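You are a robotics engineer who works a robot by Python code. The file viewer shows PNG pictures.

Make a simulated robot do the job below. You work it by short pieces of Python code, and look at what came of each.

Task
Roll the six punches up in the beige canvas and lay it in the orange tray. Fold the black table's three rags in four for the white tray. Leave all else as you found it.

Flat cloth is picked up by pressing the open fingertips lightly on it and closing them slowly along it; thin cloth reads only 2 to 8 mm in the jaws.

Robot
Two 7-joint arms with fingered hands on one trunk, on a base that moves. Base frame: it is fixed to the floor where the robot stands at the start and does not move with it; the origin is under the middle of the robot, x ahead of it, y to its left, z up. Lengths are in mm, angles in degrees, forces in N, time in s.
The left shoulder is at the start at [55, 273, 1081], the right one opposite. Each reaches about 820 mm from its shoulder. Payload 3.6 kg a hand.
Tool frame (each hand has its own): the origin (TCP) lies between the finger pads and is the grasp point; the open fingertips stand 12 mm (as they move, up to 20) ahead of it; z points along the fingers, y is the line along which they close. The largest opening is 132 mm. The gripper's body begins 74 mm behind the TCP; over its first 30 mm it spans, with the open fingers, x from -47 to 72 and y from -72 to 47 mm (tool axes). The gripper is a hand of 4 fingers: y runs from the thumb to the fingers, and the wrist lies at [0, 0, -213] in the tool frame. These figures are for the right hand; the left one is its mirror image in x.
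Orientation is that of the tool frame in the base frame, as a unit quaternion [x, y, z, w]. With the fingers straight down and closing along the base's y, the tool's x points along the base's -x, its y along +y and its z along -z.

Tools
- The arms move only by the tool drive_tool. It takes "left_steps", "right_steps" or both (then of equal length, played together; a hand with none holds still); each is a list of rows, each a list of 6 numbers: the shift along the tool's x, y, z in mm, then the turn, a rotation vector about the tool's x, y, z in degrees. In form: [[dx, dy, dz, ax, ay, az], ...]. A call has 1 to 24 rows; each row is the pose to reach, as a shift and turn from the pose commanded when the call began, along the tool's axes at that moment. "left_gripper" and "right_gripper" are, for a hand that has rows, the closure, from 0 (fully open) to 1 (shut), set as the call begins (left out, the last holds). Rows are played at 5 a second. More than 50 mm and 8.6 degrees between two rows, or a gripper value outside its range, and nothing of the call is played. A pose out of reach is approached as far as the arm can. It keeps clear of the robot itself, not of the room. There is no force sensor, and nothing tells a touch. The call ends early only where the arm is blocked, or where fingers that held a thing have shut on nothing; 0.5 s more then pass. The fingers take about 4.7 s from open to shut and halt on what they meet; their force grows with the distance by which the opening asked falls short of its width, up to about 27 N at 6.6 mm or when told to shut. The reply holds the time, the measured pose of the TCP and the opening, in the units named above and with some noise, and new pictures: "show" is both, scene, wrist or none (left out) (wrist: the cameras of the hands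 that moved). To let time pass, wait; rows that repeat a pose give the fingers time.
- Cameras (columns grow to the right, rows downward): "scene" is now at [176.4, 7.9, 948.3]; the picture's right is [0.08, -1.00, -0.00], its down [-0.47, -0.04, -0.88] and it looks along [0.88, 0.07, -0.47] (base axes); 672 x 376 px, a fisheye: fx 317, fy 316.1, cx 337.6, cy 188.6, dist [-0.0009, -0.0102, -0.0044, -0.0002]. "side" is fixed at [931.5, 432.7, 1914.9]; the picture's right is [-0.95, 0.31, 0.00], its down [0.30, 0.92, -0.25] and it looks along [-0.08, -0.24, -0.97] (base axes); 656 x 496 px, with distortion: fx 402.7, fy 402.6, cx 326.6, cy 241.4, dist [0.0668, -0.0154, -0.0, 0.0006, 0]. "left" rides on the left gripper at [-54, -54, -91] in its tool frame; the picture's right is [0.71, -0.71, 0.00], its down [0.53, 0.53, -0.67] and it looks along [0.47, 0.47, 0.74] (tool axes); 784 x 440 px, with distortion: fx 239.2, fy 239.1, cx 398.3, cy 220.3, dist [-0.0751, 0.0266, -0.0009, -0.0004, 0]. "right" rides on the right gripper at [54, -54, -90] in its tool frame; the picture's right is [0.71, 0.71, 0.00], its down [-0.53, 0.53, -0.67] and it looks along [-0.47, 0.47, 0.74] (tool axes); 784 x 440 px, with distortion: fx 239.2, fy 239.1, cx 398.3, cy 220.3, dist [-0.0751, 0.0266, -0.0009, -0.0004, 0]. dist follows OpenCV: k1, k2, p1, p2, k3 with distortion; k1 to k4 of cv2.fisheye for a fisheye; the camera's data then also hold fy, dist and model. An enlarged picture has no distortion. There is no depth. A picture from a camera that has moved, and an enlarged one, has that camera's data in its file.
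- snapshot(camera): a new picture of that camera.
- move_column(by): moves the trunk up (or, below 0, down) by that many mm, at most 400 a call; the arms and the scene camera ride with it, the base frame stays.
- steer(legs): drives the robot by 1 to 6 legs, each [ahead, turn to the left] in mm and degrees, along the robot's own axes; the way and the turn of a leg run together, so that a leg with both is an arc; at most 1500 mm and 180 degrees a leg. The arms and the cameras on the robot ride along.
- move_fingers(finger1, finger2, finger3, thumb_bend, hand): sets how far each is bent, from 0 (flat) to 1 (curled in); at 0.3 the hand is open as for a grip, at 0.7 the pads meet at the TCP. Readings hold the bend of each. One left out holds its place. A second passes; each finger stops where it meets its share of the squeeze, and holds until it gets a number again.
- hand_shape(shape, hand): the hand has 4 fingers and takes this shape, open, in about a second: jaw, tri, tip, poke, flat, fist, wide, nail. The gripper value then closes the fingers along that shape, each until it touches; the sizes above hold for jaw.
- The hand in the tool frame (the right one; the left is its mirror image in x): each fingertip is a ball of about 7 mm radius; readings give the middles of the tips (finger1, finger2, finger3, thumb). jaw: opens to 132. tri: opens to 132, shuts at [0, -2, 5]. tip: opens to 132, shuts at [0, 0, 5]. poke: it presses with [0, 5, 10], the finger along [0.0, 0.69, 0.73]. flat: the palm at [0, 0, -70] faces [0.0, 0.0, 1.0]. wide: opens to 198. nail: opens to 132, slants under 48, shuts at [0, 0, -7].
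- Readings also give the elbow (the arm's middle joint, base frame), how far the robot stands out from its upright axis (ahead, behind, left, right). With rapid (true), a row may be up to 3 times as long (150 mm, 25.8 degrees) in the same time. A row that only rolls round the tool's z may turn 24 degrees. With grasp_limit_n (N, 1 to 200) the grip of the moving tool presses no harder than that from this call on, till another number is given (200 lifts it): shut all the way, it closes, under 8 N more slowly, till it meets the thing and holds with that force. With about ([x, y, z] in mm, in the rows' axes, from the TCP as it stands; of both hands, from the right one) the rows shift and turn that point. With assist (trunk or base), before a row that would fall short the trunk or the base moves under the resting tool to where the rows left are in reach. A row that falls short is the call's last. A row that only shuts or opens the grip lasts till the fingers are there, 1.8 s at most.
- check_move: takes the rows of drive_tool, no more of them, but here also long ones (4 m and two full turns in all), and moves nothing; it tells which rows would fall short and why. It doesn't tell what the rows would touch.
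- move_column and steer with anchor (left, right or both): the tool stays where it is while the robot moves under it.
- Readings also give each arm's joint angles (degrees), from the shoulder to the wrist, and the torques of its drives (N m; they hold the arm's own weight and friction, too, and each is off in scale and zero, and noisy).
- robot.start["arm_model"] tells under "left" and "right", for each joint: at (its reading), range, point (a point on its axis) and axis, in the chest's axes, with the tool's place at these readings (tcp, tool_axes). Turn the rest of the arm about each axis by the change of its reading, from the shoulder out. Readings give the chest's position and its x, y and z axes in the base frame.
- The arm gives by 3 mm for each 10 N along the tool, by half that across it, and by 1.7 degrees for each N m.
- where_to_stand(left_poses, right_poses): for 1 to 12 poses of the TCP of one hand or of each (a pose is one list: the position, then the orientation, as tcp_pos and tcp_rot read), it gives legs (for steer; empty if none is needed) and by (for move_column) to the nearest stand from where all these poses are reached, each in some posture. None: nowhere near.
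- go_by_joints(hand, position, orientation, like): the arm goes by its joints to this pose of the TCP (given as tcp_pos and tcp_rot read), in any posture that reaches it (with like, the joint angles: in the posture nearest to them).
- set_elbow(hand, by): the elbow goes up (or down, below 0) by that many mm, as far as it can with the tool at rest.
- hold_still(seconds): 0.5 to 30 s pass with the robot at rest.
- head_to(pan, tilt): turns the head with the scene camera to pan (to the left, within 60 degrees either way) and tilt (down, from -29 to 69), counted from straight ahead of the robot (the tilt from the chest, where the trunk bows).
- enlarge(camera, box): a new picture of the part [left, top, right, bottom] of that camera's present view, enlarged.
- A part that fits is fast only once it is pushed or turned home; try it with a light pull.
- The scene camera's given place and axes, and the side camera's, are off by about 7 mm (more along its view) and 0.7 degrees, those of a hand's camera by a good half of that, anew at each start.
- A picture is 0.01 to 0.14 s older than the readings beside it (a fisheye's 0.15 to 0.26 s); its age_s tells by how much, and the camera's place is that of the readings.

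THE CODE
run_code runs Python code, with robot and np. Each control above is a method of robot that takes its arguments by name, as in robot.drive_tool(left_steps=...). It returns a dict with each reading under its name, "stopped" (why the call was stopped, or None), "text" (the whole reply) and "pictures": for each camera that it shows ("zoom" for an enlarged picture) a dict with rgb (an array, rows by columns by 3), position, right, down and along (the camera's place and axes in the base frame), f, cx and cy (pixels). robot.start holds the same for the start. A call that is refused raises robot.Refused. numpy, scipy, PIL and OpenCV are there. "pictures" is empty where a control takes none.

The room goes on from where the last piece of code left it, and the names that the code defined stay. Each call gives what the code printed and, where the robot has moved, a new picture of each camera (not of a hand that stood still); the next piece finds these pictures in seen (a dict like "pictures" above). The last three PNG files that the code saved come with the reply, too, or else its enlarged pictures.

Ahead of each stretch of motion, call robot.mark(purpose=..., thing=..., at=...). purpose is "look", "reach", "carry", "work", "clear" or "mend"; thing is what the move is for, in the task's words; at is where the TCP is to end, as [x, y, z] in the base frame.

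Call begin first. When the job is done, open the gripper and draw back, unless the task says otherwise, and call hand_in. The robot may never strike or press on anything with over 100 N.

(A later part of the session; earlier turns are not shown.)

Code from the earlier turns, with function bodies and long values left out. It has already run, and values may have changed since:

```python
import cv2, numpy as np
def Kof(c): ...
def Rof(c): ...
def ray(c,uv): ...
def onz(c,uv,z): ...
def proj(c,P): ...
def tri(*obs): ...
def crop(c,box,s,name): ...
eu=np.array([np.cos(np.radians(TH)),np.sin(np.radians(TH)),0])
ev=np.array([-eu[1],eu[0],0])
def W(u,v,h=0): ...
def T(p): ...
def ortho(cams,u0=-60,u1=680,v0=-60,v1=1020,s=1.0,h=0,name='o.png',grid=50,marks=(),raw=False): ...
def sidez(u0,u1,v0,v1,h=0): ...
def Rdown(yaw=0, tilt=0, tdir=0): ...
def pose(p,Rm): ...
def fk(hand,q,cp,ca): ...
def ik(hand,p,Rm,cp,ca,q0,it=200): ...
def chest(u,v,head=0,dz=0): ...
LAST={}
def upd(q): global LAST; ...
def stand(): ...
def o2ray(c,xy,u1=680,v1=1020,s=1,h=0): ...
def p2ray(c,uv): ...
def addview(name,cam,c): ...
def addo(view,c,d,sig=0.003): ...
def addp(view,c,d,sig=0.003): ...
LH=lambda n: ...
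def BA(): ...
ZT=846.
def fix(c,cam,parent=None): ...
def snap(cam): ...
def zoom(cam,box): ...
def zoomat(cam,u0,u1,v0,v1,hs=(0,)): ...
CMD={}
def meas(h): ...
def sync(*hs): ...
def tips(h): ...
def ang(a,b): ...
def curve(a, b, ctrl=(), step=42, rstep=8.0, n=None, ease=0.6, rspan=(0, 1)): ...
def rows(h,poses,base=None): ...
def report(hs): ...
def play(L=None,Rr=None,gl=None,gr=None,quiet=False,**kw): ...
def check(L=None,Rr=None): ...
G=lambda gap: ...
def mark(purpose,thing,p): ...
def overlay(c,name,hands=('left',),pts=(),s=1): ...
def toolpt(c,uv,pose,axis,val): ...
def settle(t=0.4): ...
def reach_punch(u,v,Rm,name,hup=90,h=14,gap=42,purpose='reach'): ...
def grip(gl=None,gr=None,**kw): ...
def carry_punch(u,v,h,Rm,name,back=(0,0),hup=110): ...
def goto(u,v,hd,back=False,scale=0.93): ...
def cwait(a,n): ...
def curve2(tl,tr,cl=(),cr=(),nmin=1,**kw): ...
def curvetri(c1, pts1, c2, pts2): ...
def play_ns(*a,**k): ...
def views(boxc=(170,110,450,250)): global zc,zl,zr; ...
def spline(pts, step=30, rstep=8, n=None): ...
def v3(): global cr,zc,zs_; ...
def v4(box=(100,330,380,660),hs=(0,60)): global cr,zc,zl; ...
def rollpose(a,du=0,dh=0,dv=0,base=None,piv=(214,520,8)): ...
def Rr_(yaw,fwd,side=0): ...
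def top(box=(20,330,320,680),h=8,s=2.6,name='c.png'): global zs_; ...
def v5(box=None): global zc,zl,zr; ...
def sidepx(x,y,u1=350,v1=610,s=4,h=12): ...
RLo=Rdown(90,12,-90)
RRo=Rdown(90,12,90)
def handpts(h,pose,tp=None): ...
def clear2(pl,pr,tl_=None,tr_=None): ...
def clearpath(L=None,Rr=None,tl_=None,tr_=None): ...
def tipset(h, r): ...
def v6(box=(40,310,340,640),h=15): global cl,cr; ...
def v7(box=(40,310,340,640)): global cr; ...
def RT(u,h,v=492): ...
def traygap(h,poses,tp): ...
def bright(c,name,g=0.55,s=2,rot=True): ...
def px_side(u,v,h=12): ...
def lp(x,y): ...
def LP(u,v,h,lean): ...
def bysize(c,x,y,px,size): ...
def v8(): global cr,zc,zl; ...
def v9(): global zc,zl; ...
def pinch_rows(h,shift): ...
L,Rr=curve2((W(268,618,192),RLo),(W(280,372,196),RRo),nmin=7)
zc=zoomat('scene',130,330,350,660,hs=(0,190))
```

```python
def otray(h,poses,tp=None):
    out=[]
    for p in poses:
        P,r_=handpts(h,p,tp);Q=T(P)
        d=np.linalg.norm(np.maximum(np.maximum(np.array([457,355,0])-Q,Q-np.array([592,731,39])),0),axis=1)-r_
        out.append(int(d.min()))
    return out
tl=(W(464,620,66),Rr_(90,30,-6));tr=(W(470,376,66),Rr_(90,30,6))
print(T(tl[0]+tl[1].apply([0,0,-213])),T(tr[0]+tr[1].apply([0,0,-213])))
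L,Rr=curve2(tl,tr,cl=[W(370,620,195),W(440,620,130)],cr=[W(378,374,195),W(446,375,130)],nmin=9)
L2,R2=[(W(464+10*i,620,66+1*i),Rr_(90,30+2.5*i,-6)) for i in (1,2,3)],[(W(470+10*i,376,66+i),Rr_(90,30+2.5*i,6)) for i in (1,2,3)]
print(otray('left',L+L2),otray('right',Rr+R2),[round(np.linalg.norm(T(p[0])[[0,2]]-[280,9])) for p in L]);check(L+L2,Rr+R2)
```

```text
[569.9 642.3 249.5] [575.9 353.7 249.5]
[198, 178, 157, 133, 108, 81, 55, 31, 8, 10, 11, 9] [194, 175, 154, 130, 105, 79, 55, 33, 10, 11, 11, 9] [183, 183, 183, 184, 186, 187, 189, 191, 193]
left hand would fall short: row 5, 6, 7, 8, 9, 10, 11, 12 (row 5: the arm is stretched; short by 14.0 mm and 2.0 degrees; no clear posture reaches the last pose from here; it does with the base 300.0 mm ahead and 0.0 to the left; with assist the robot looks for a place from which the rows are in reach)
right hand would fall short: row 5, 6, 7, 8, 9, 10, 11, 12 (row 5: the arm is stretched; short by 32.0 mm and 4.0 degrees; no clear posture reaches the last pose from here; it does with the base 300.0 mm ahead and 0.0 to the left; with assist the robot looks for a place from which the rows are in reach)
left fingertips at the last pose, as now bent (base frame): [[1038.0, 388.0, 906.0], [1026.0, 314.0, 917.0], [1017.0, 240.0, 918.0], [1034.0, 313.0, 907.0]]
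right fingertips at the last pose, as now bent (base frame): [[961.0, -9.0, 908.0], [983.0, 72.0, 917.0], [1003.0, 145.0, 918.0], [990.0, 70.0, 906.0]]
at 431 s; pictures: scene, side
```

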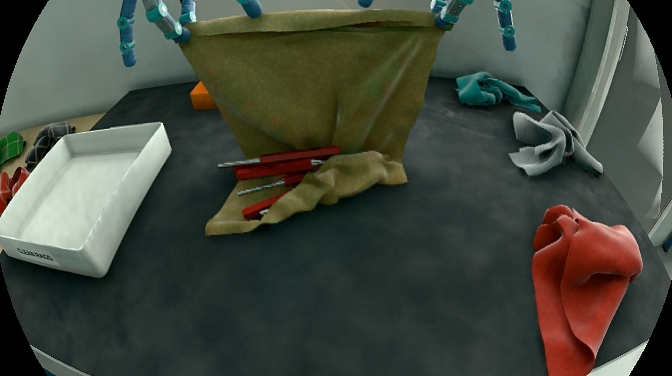

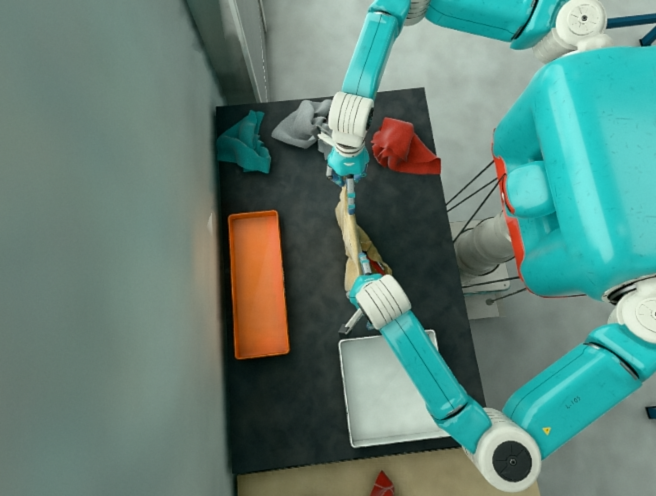

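```python
RLf=lambda f,s=6:Rr_(90,-f,-s);RRf=lambda f,s=6:Rr_(90,-f,s)
tl=(W(462,620,66),RLf(28));tr=(W(468,376,66),RRf(28))
L,Rr=curve2(tl,tr,cl=[W(370,620,195),W(440,620,130)],cr=[W(378,374,195),W(446,375,130)],nmin=9)
L2,R2=[(W(462+10*i,620,66+2*i),RLf(28+3*i)) for i in (1,2,3)],[(W(468+10*i,376,66+2*i),RRf(28+3*i)) for i in (1,2,3)]
print(otray('left',L+L2),otray('right',Rr+R2),traygap('left',L+L2,None));check(L+L2,Rr+R2)
```

```text
[203, 181, 157, 131, 104, 77, 52, 30, 8, 10, 13, 15] [198, 180, 158, 135, 110, 86, 63, 40, 17, 17, 16, 14] [116, 113, 107, 103, 102, 106, 111, 111, 105, 108, 111, 115]
every row is in reach
left fingertips at the last pose, as now bent (base frame): [[1050.0, 385.0, 909.0], [1025.0, 315.0, 915.0], [1010.0, 241.0, 921.0], [1036.0, 312.0, 920.0]]
right fingertips at the last pose, as now bent (base frame): [[971.0, -11.0, 911.0], [981.0, 72.0, 916.0], [997.0, 146.0, 921.0], [993.0, 70.0, 921.0]]
at 431 s; pictures: scene, side
```

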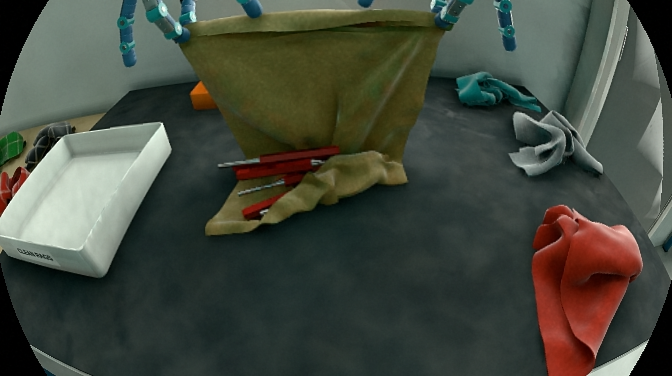

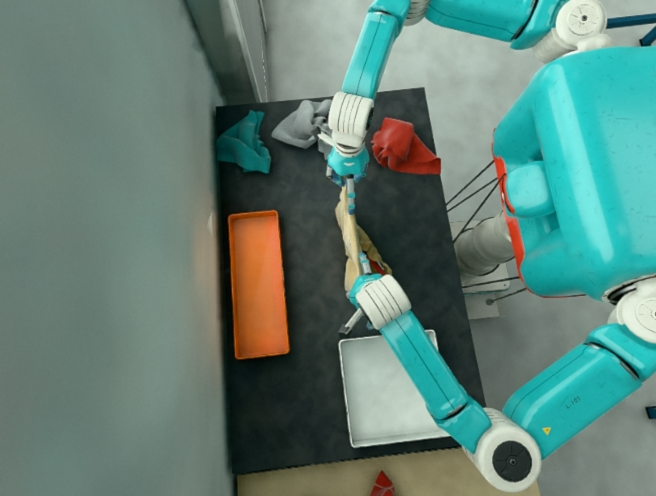

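```python
mark('work','beige canvas',tl[0])
play_ns(L,Rr)
zc=zoomat('scene',250,520,340,660,hs=(0,80));bright(zc,'a.png',0.9,1,False)
mark('clear','beige canvas',L2[-1][0])
play_ns([L[-1]]*2+L2+[(W(496,620,84),RLf(39))],[Rr[-1]]*2+R2+[(W(500,376,84),RRf(39))],G(30),G(30))
v5((250,540,340,660))
```

```text
left tcp [462.1 619.8  65.7] err [ 0.1 -0.2 -0.3] rot err 0.2 gap 9.6 tip h [55.1 62.8 69.2 66.2] q [  68.   32.  -67.   63. -122.   59.   48.]
right tcp [467.  376.3  65.9] err [-1.   0.3 -0.1] rot err 0.2 gap 10.4 tip h [56.9 64.9 69.7 67. ] q [  80.   21.  -84.   51. -109.   52.   53.]
left tcp [495.3 621.6  84. ] err [-0.7  1.6  0. ] rot err 0.1 gap 29.6 tip h [84.  66.6 98.2 94.7] q [  68.   32.  -67.   64. -132.   52.   53.]
right tcp [499.3 374.1  84.1] err [-0.7 -1.9  0.1] rot err 0.3 gap 30.4 tip h [84.3 66.1 98.6 94. ] q [  80.   21.  -86.   52. -120.   44.   61.]
at 437 s; pictures: scene, right, left, side, a.png, b.png, c.png
```

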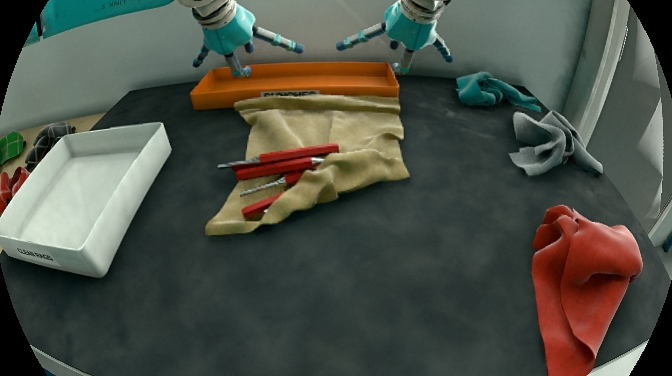

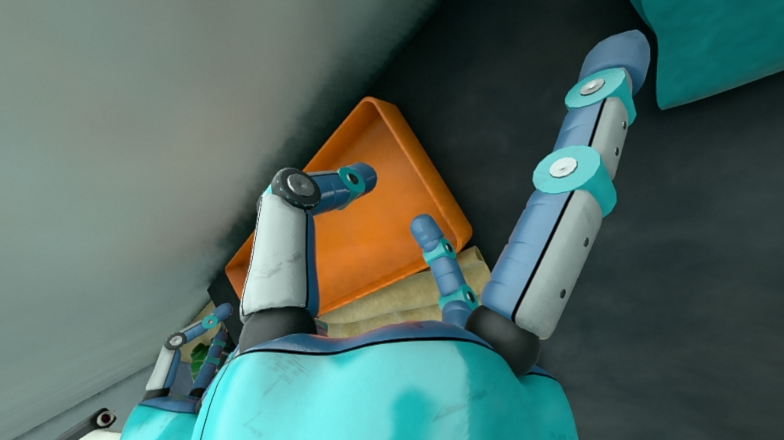

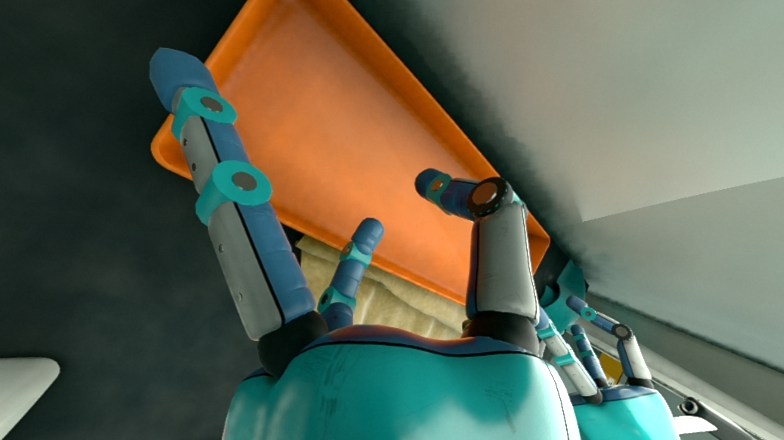

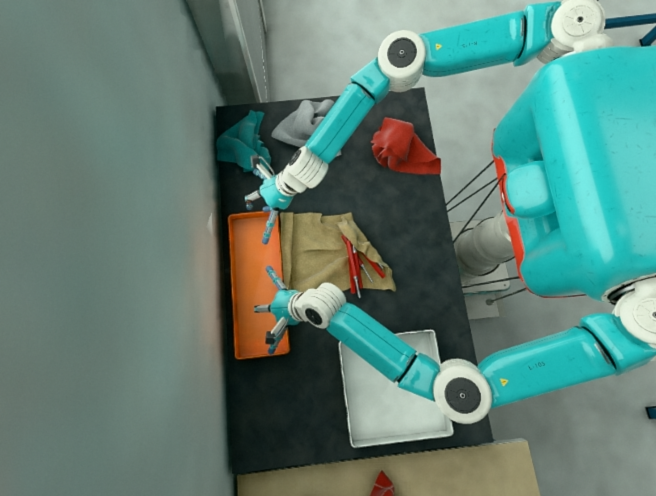

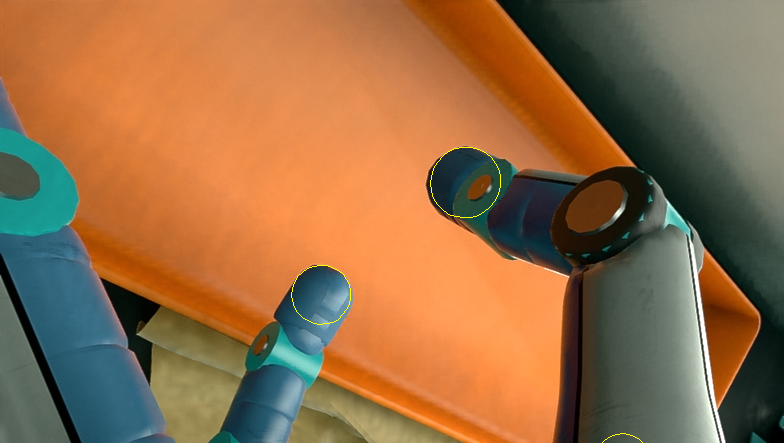

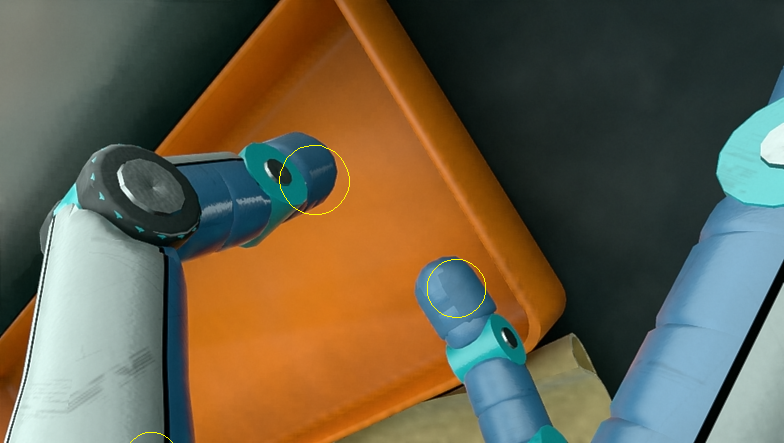

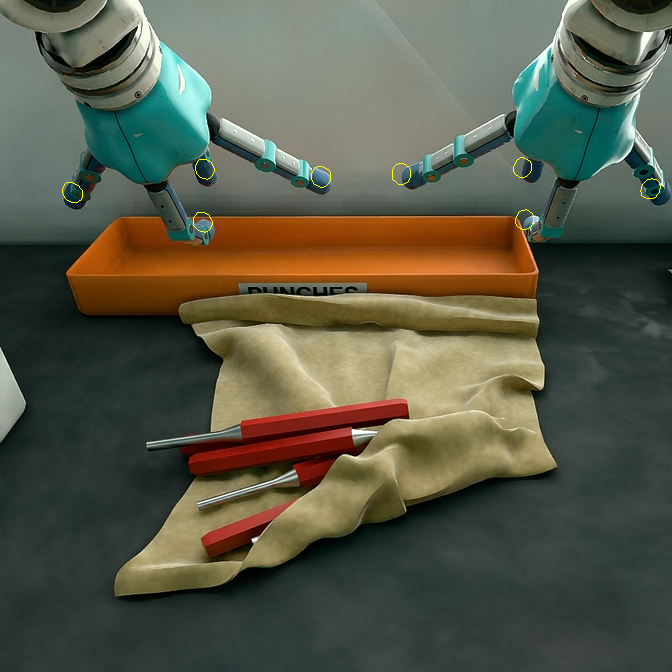

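```python
top((130,480,330,660),h=6,s=3.4,name='a.png')
zc=zoomat('scene',150,470,340,650,hs=(0,40));bright(zc,'b.png',0.9,2,False)
z3=zoomat('scene',220,310,370,480,hs=(0,40));bright(z3,'c.png',0.8,1,False)
```

```text
at 437 s; pictures: a.png, b.png, c.png
```

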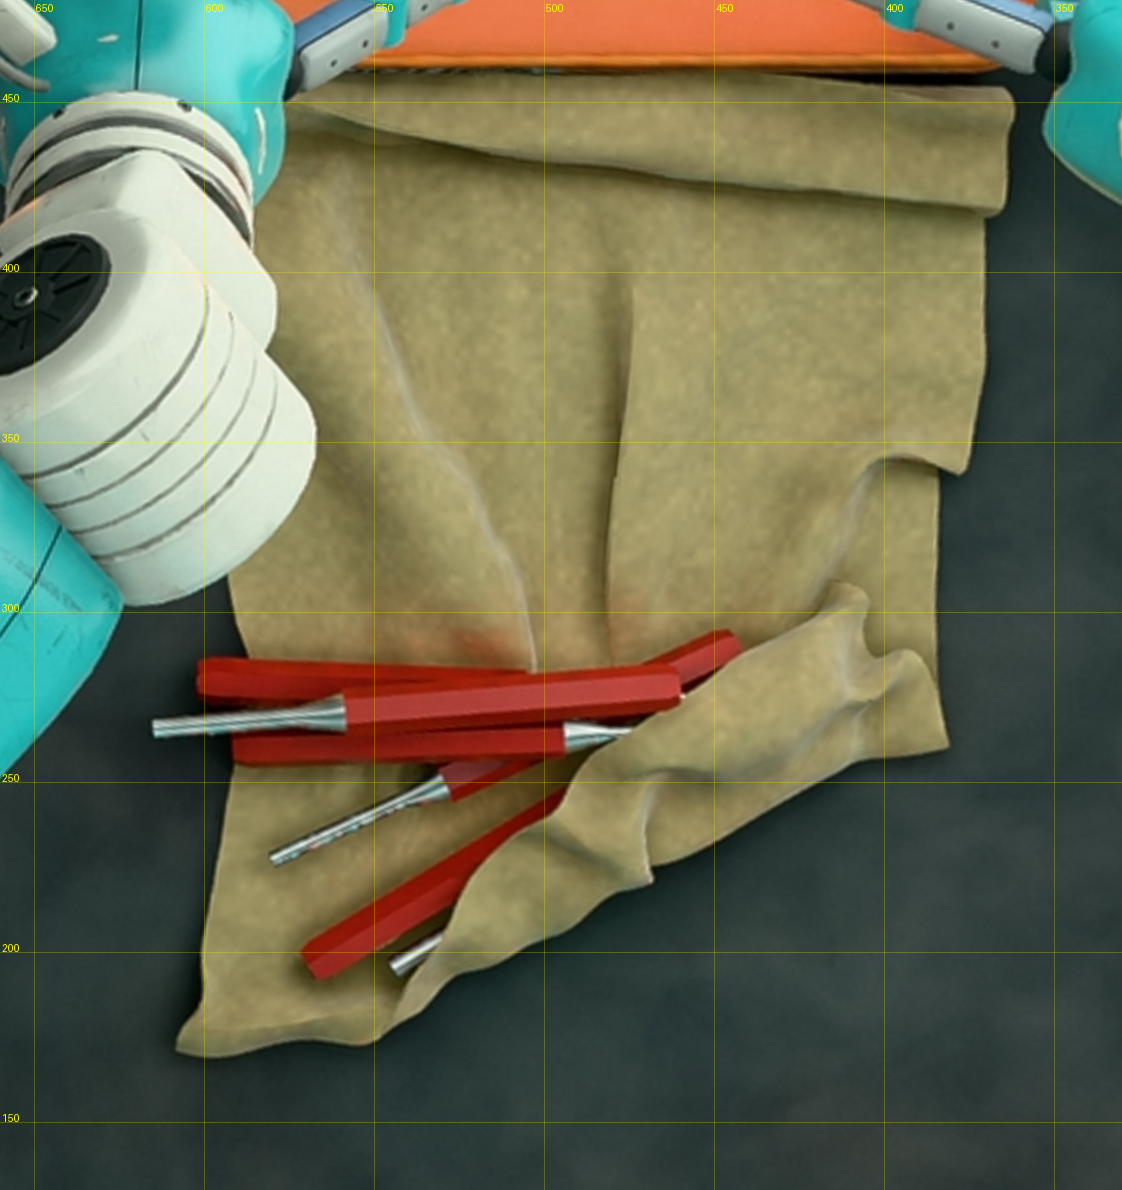

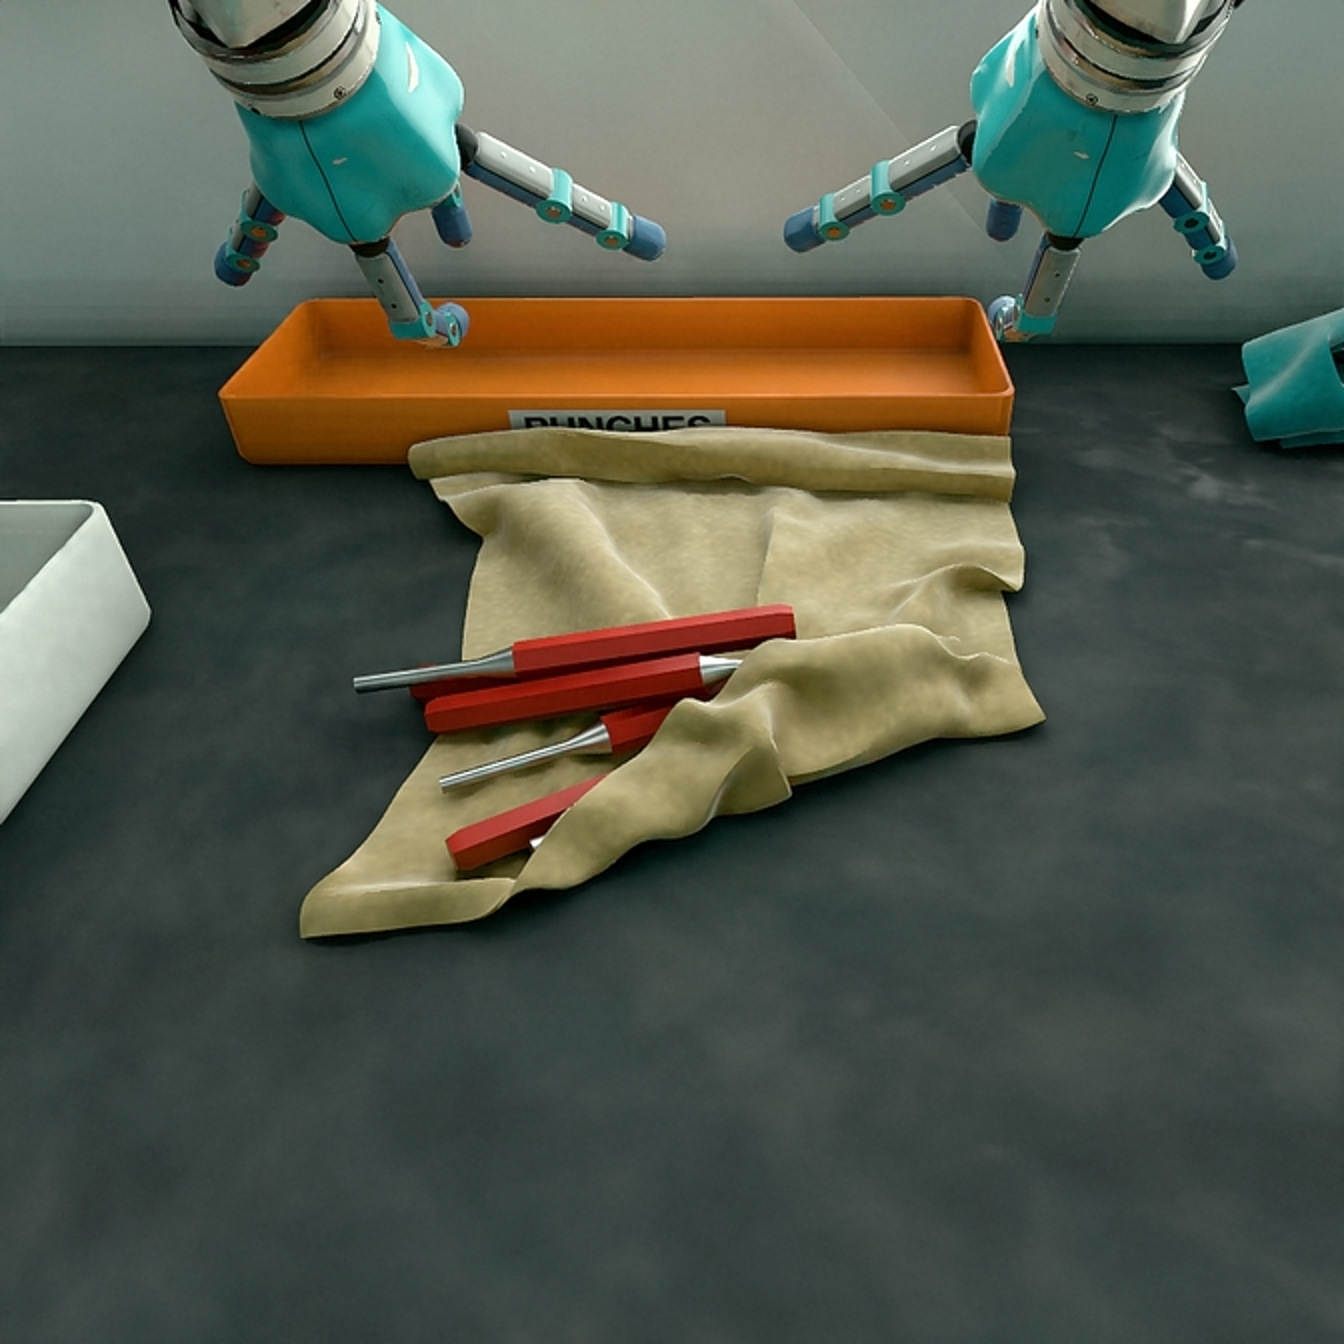

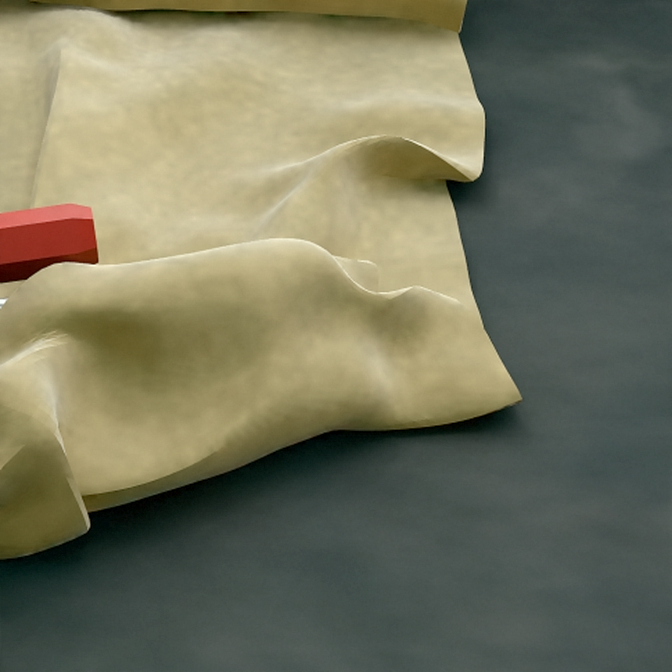

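```python
tl=(W(185,600,95),Rdown(90));tr=(W(270,385,105),Rdown(90))
L,Rr=curve2(tl,tr,cl=[W(380,620,130)],cr=[W(400,376,135)])
print(clearpath(L,Rr),traygap('left',L,None),otray('left',L),otray('right',Rr))
mark('reach','beige canvas',tl[0])
play_ns(L,Rr,G(56),G(40))
cl=snap('left');cr=snap('right')
ortho(cl,130,330,480,680,4,6,'a.png')
zr=zoomat('right',240,325,370,460,hs=(0,30));overlay(zr,'b.png',hands=(),s=2)
zs_=zoomat('side',220,340,350,480);ortho(zs_,220,340,350,480,6,15,'c.png',grid=20)
```

```text
[41, 42, 44, 47, 52, 57, 62, 68, 74] [115, 102, 77, 60, 57, 57, 55, 53, 50] [31, 54, 75, 97, 126, 155, 179, 203, 226] [30, 43, 63, 77, 92, 110, 129, 142, 155]
left tcp [185.3 600.3  95. ] err [0.3 0.3 0. ] rot err 0.2 gap 55.2 tip h [105.4  90.7 103.7  90.6] q [  65.   43.  -66.  114. -104.   93.   82.]
right tcp [269.  384.6 103.4] err [-1.  -0.4 -1.6] rot err 0.3 gap 40.0 tip h [113.2  98.6 112.2  98.6] q [ 85.  32. -84.  87. -90.  78.  72.]
at 439 s; pictures: scene, right, left, side, a.png, b.png, c.png
```

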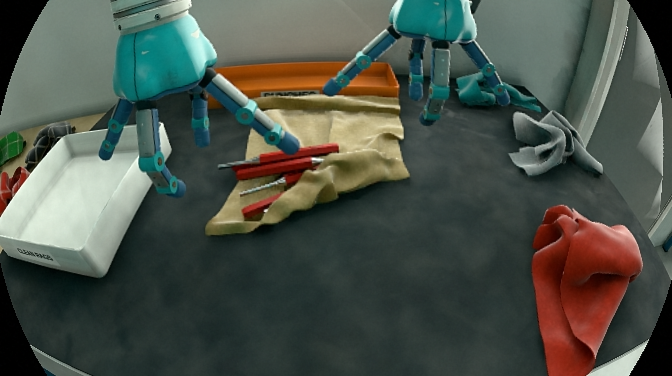

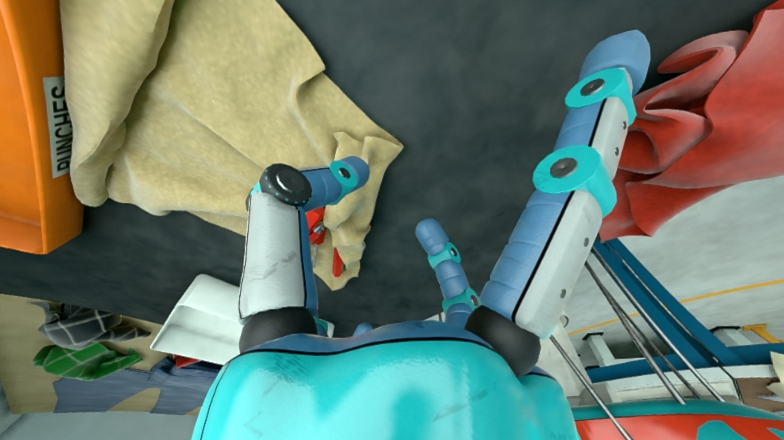

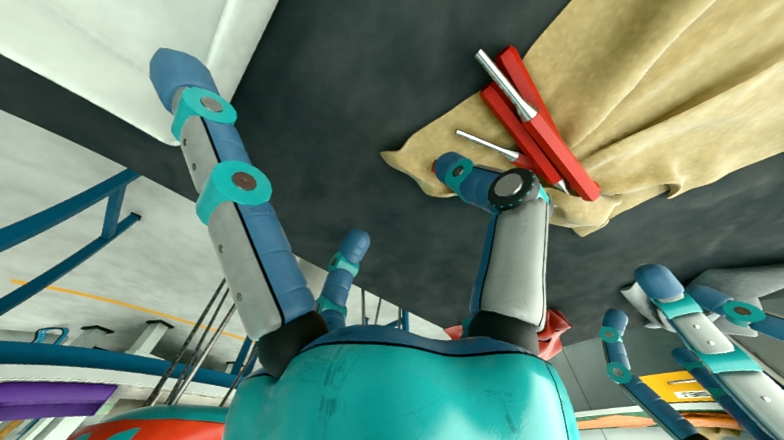

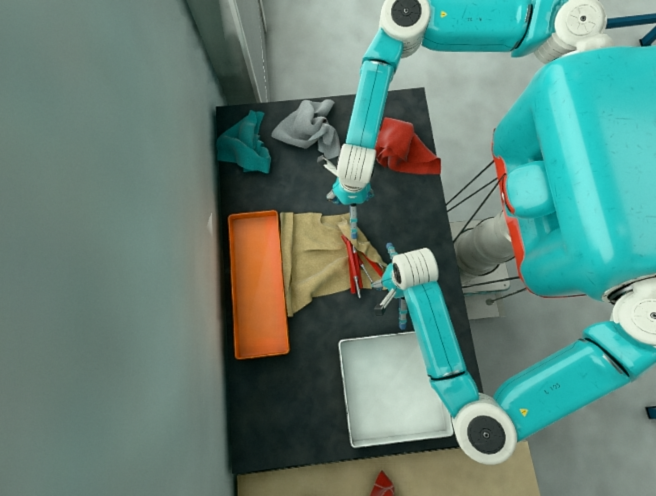

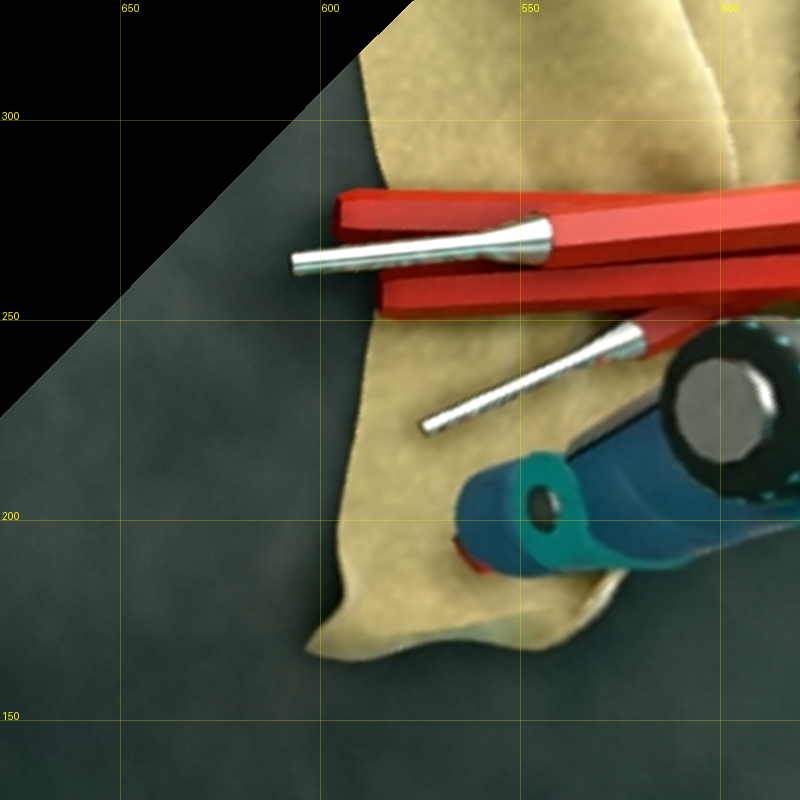

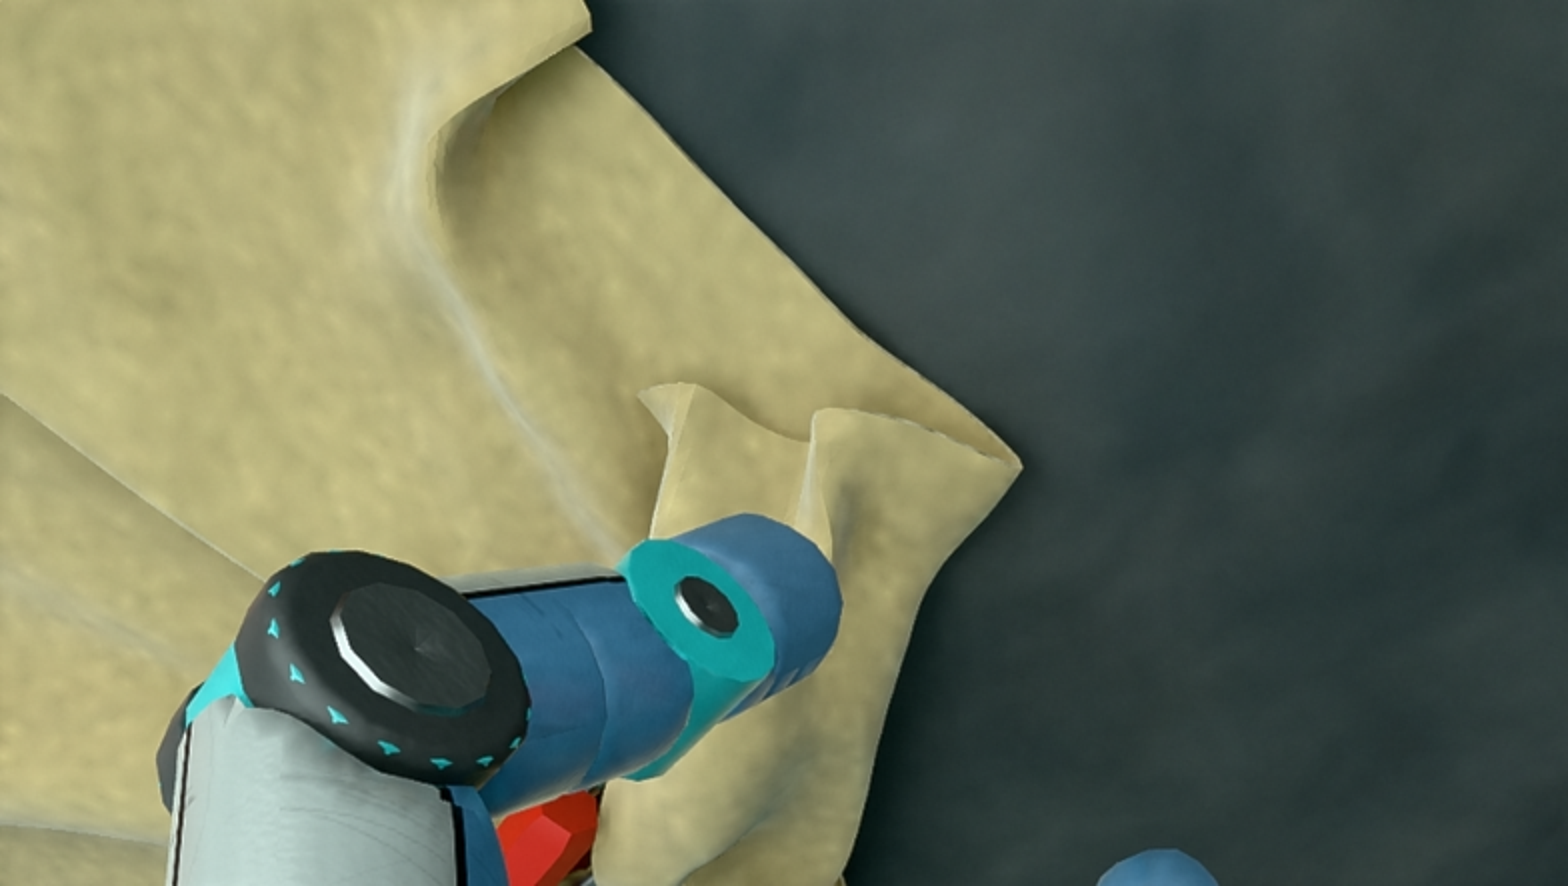

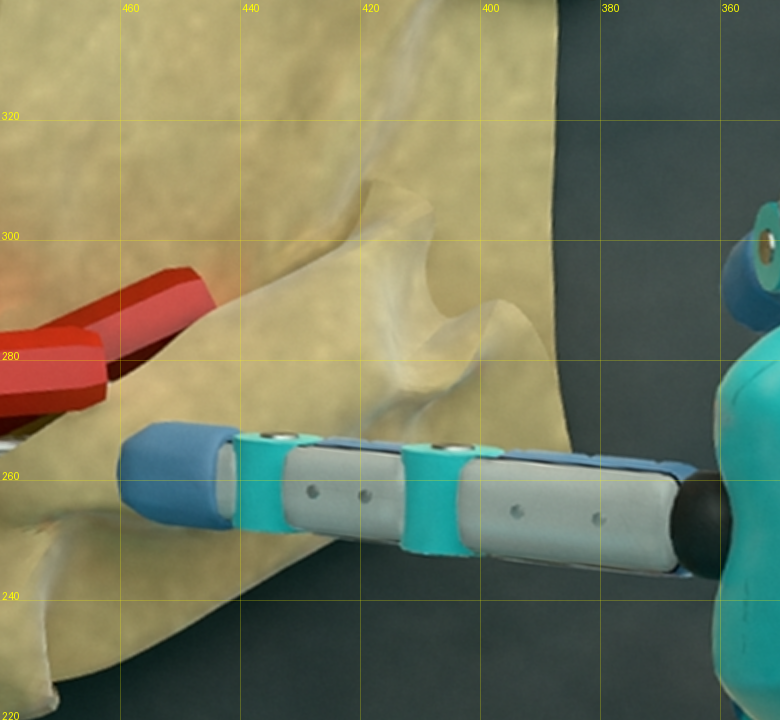

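```python
for nm,(u,v),px in(('tip',(309.5,419),(640,396)),('ridge1',(305,408),(695,385)),('valley',(287,405),(805,441)),('ridge2',(289.5,397),(822,409))):
    p,e=tri((zs_,proj(zs_,W(u,v,15)[None])[0]),(zr,np.array(px)/2));print(nm,T(p).round(1),e)
print(T(onz(zr,np.array((1022,468))/2,ZT+8)))
z3=zoomat('scene',250,320,375,440,hs=(0,35));bright(z3,'a.png',0.9,1,False)
zl=zoomat('left',150,215,540,620,hs=(0,20));bright(zl,'b.png',0.9,1,False)
z4=zoomat('scene',155,215,540,620,hs=(0,25));bright(z4,'c.png',0.9,1,False)
```

```text
tip [309.6 418.   12. ] [0.1, 0.1]
ridge1 [305.4 408.5  17.3] [0.1, 0.1]
valley [287.9 405.   14.9] [0.7, 0.7]
ridge2 [290.3 398.   18.6] [0.3, 0.3]
[260.2 387.5   8. ]
at 439 s; pictures: a.png, b.png, c.png
```

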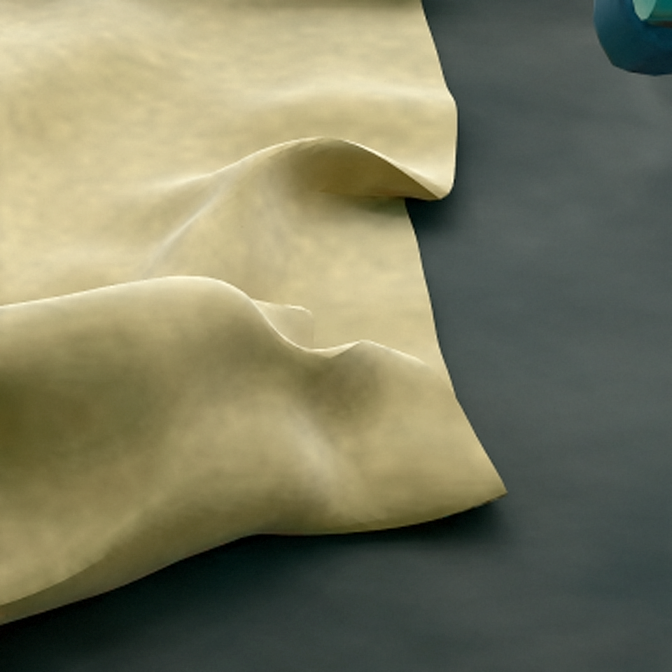

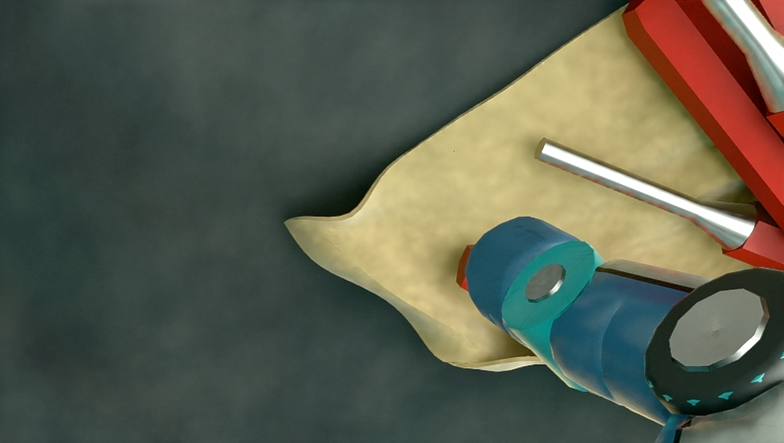

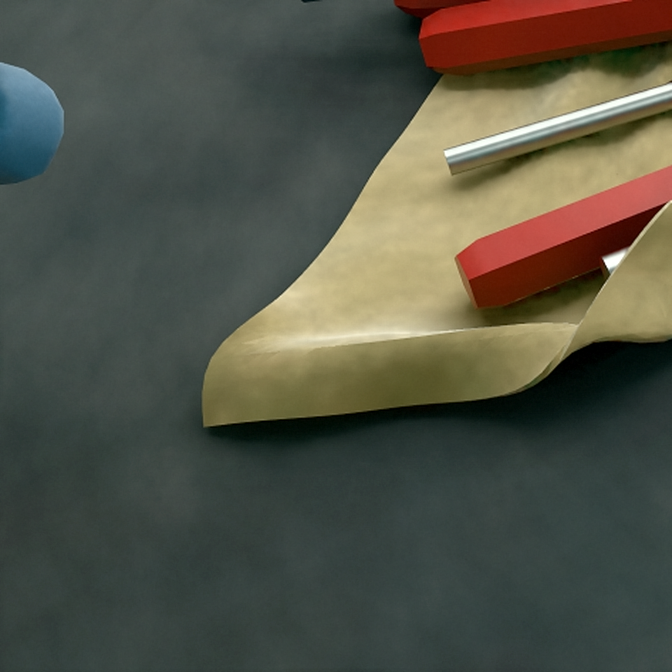

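```python
import inspect
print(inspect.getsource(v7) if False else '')
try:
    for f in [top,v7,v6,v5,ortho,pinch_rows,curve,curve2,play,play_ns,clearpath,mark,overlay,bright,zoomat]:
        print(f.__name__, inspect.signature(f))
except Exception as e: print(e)
report()
```

```text
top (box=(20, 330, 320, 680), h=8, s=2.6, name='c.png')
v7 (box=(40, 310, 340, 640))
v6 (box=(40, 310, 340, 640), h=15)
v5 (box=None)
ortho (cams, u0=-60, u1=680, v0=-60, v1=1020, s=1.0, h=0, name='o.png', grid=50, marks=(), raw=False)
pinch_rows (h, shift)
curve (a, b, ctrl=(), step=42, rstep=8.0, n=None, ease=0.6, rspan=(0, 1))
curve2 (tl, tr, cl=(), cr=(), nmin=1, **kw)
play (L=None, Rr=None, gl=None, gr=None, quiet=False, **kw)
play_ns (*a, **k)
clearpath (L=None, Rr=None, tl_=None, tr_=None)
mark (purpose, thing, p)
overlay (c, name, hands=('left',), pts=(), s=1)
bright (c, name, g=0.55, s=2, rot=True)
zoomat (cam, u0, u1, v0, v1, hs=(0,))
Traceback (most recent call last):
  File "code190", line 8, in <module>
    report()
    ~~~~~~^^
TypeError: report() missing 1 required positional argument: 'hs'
at 439 s; pictures: none, as the robot has not moved
```

```python
report(['left','right'])
top(box=(100,500,300,700),h=8,s=2.4,name='c.png')
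cs=snap('scene'); bright(cs,'s.png',0.7,2,False)
cr=snap('right'); overlay(cr,'r.png',hands=('right',),s=2)
```

```text
left tcp [185.3 600.3  95. ] err [0.3 0.3 0. ] rot err 0.2 gap 55.2 tip h [105.4  90.7 103.7  90.6] q [  65.   43.  -66.  114. -104.   93.   82.]
right tcp [269.  384.6 103.4] err [-1.  -0.4 -1.6] rot err 0.3 gap 40.0 tip h [113.2  98.6 112.2  98.6] q [ 85.  32. -84.  87. -90.  78.  72.]
at 439 s; pictures: c.png, s.png, r.png
```

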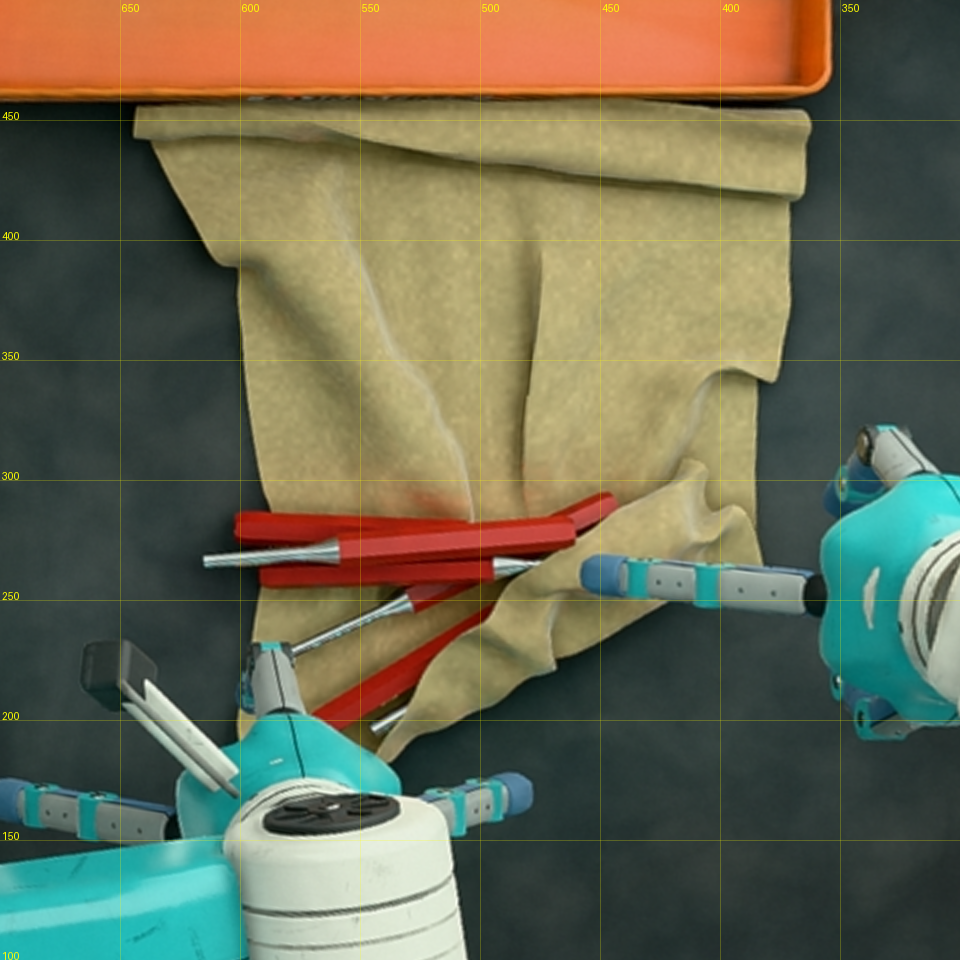

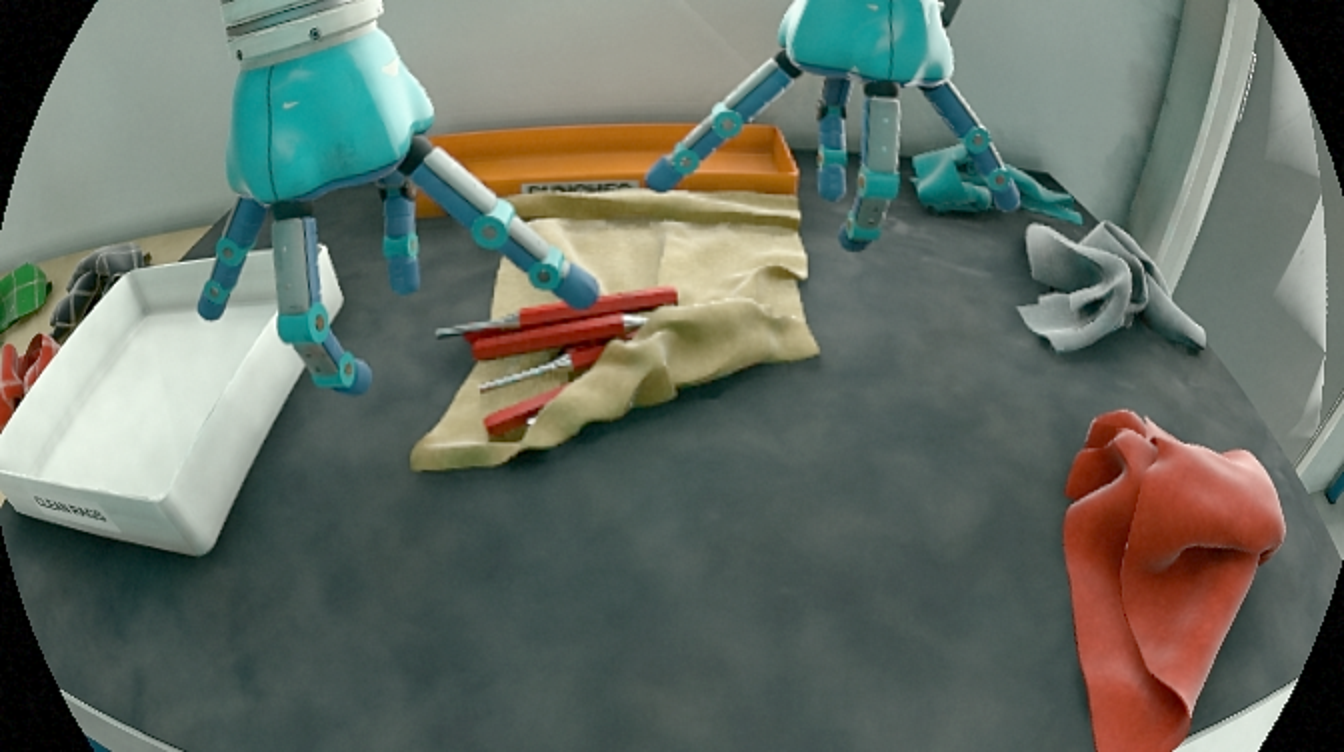

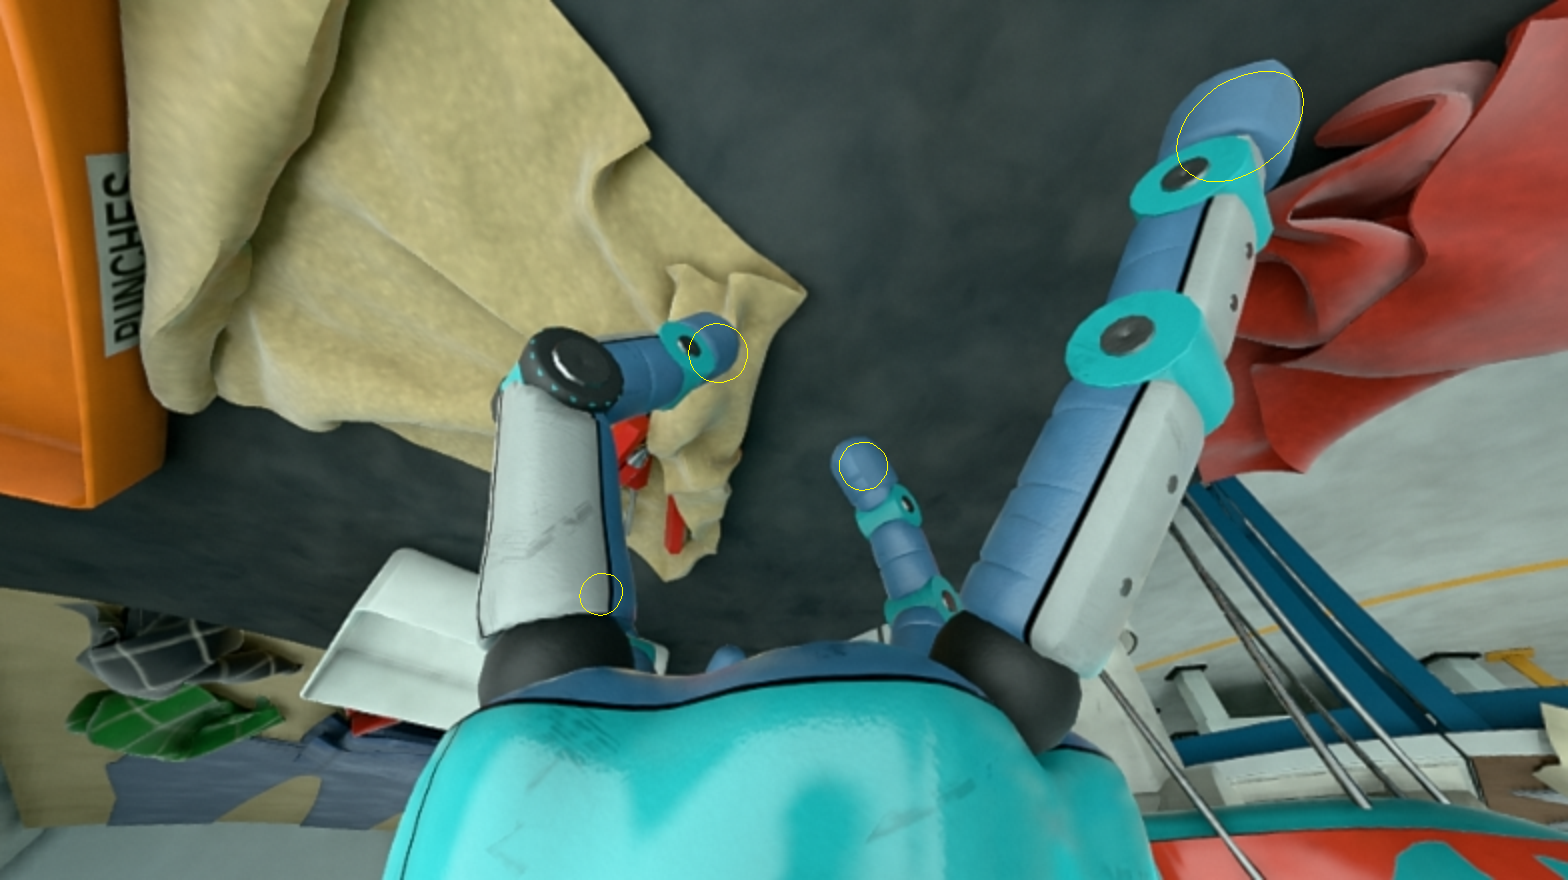

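```python
z=zoom('right',[290,90,430,200]); bright(z,'a.png',0.9,1,False)
cl=snap('left'); overlay(cl,'l.png',hands=('left',),s=2)
z2=zoomat('scene',240,330,360,470,(0,25)); bright(z2,'b.png',1.0,1,False)
```

```text
at 439 s; pictures: a.png, l.png, b.png
```

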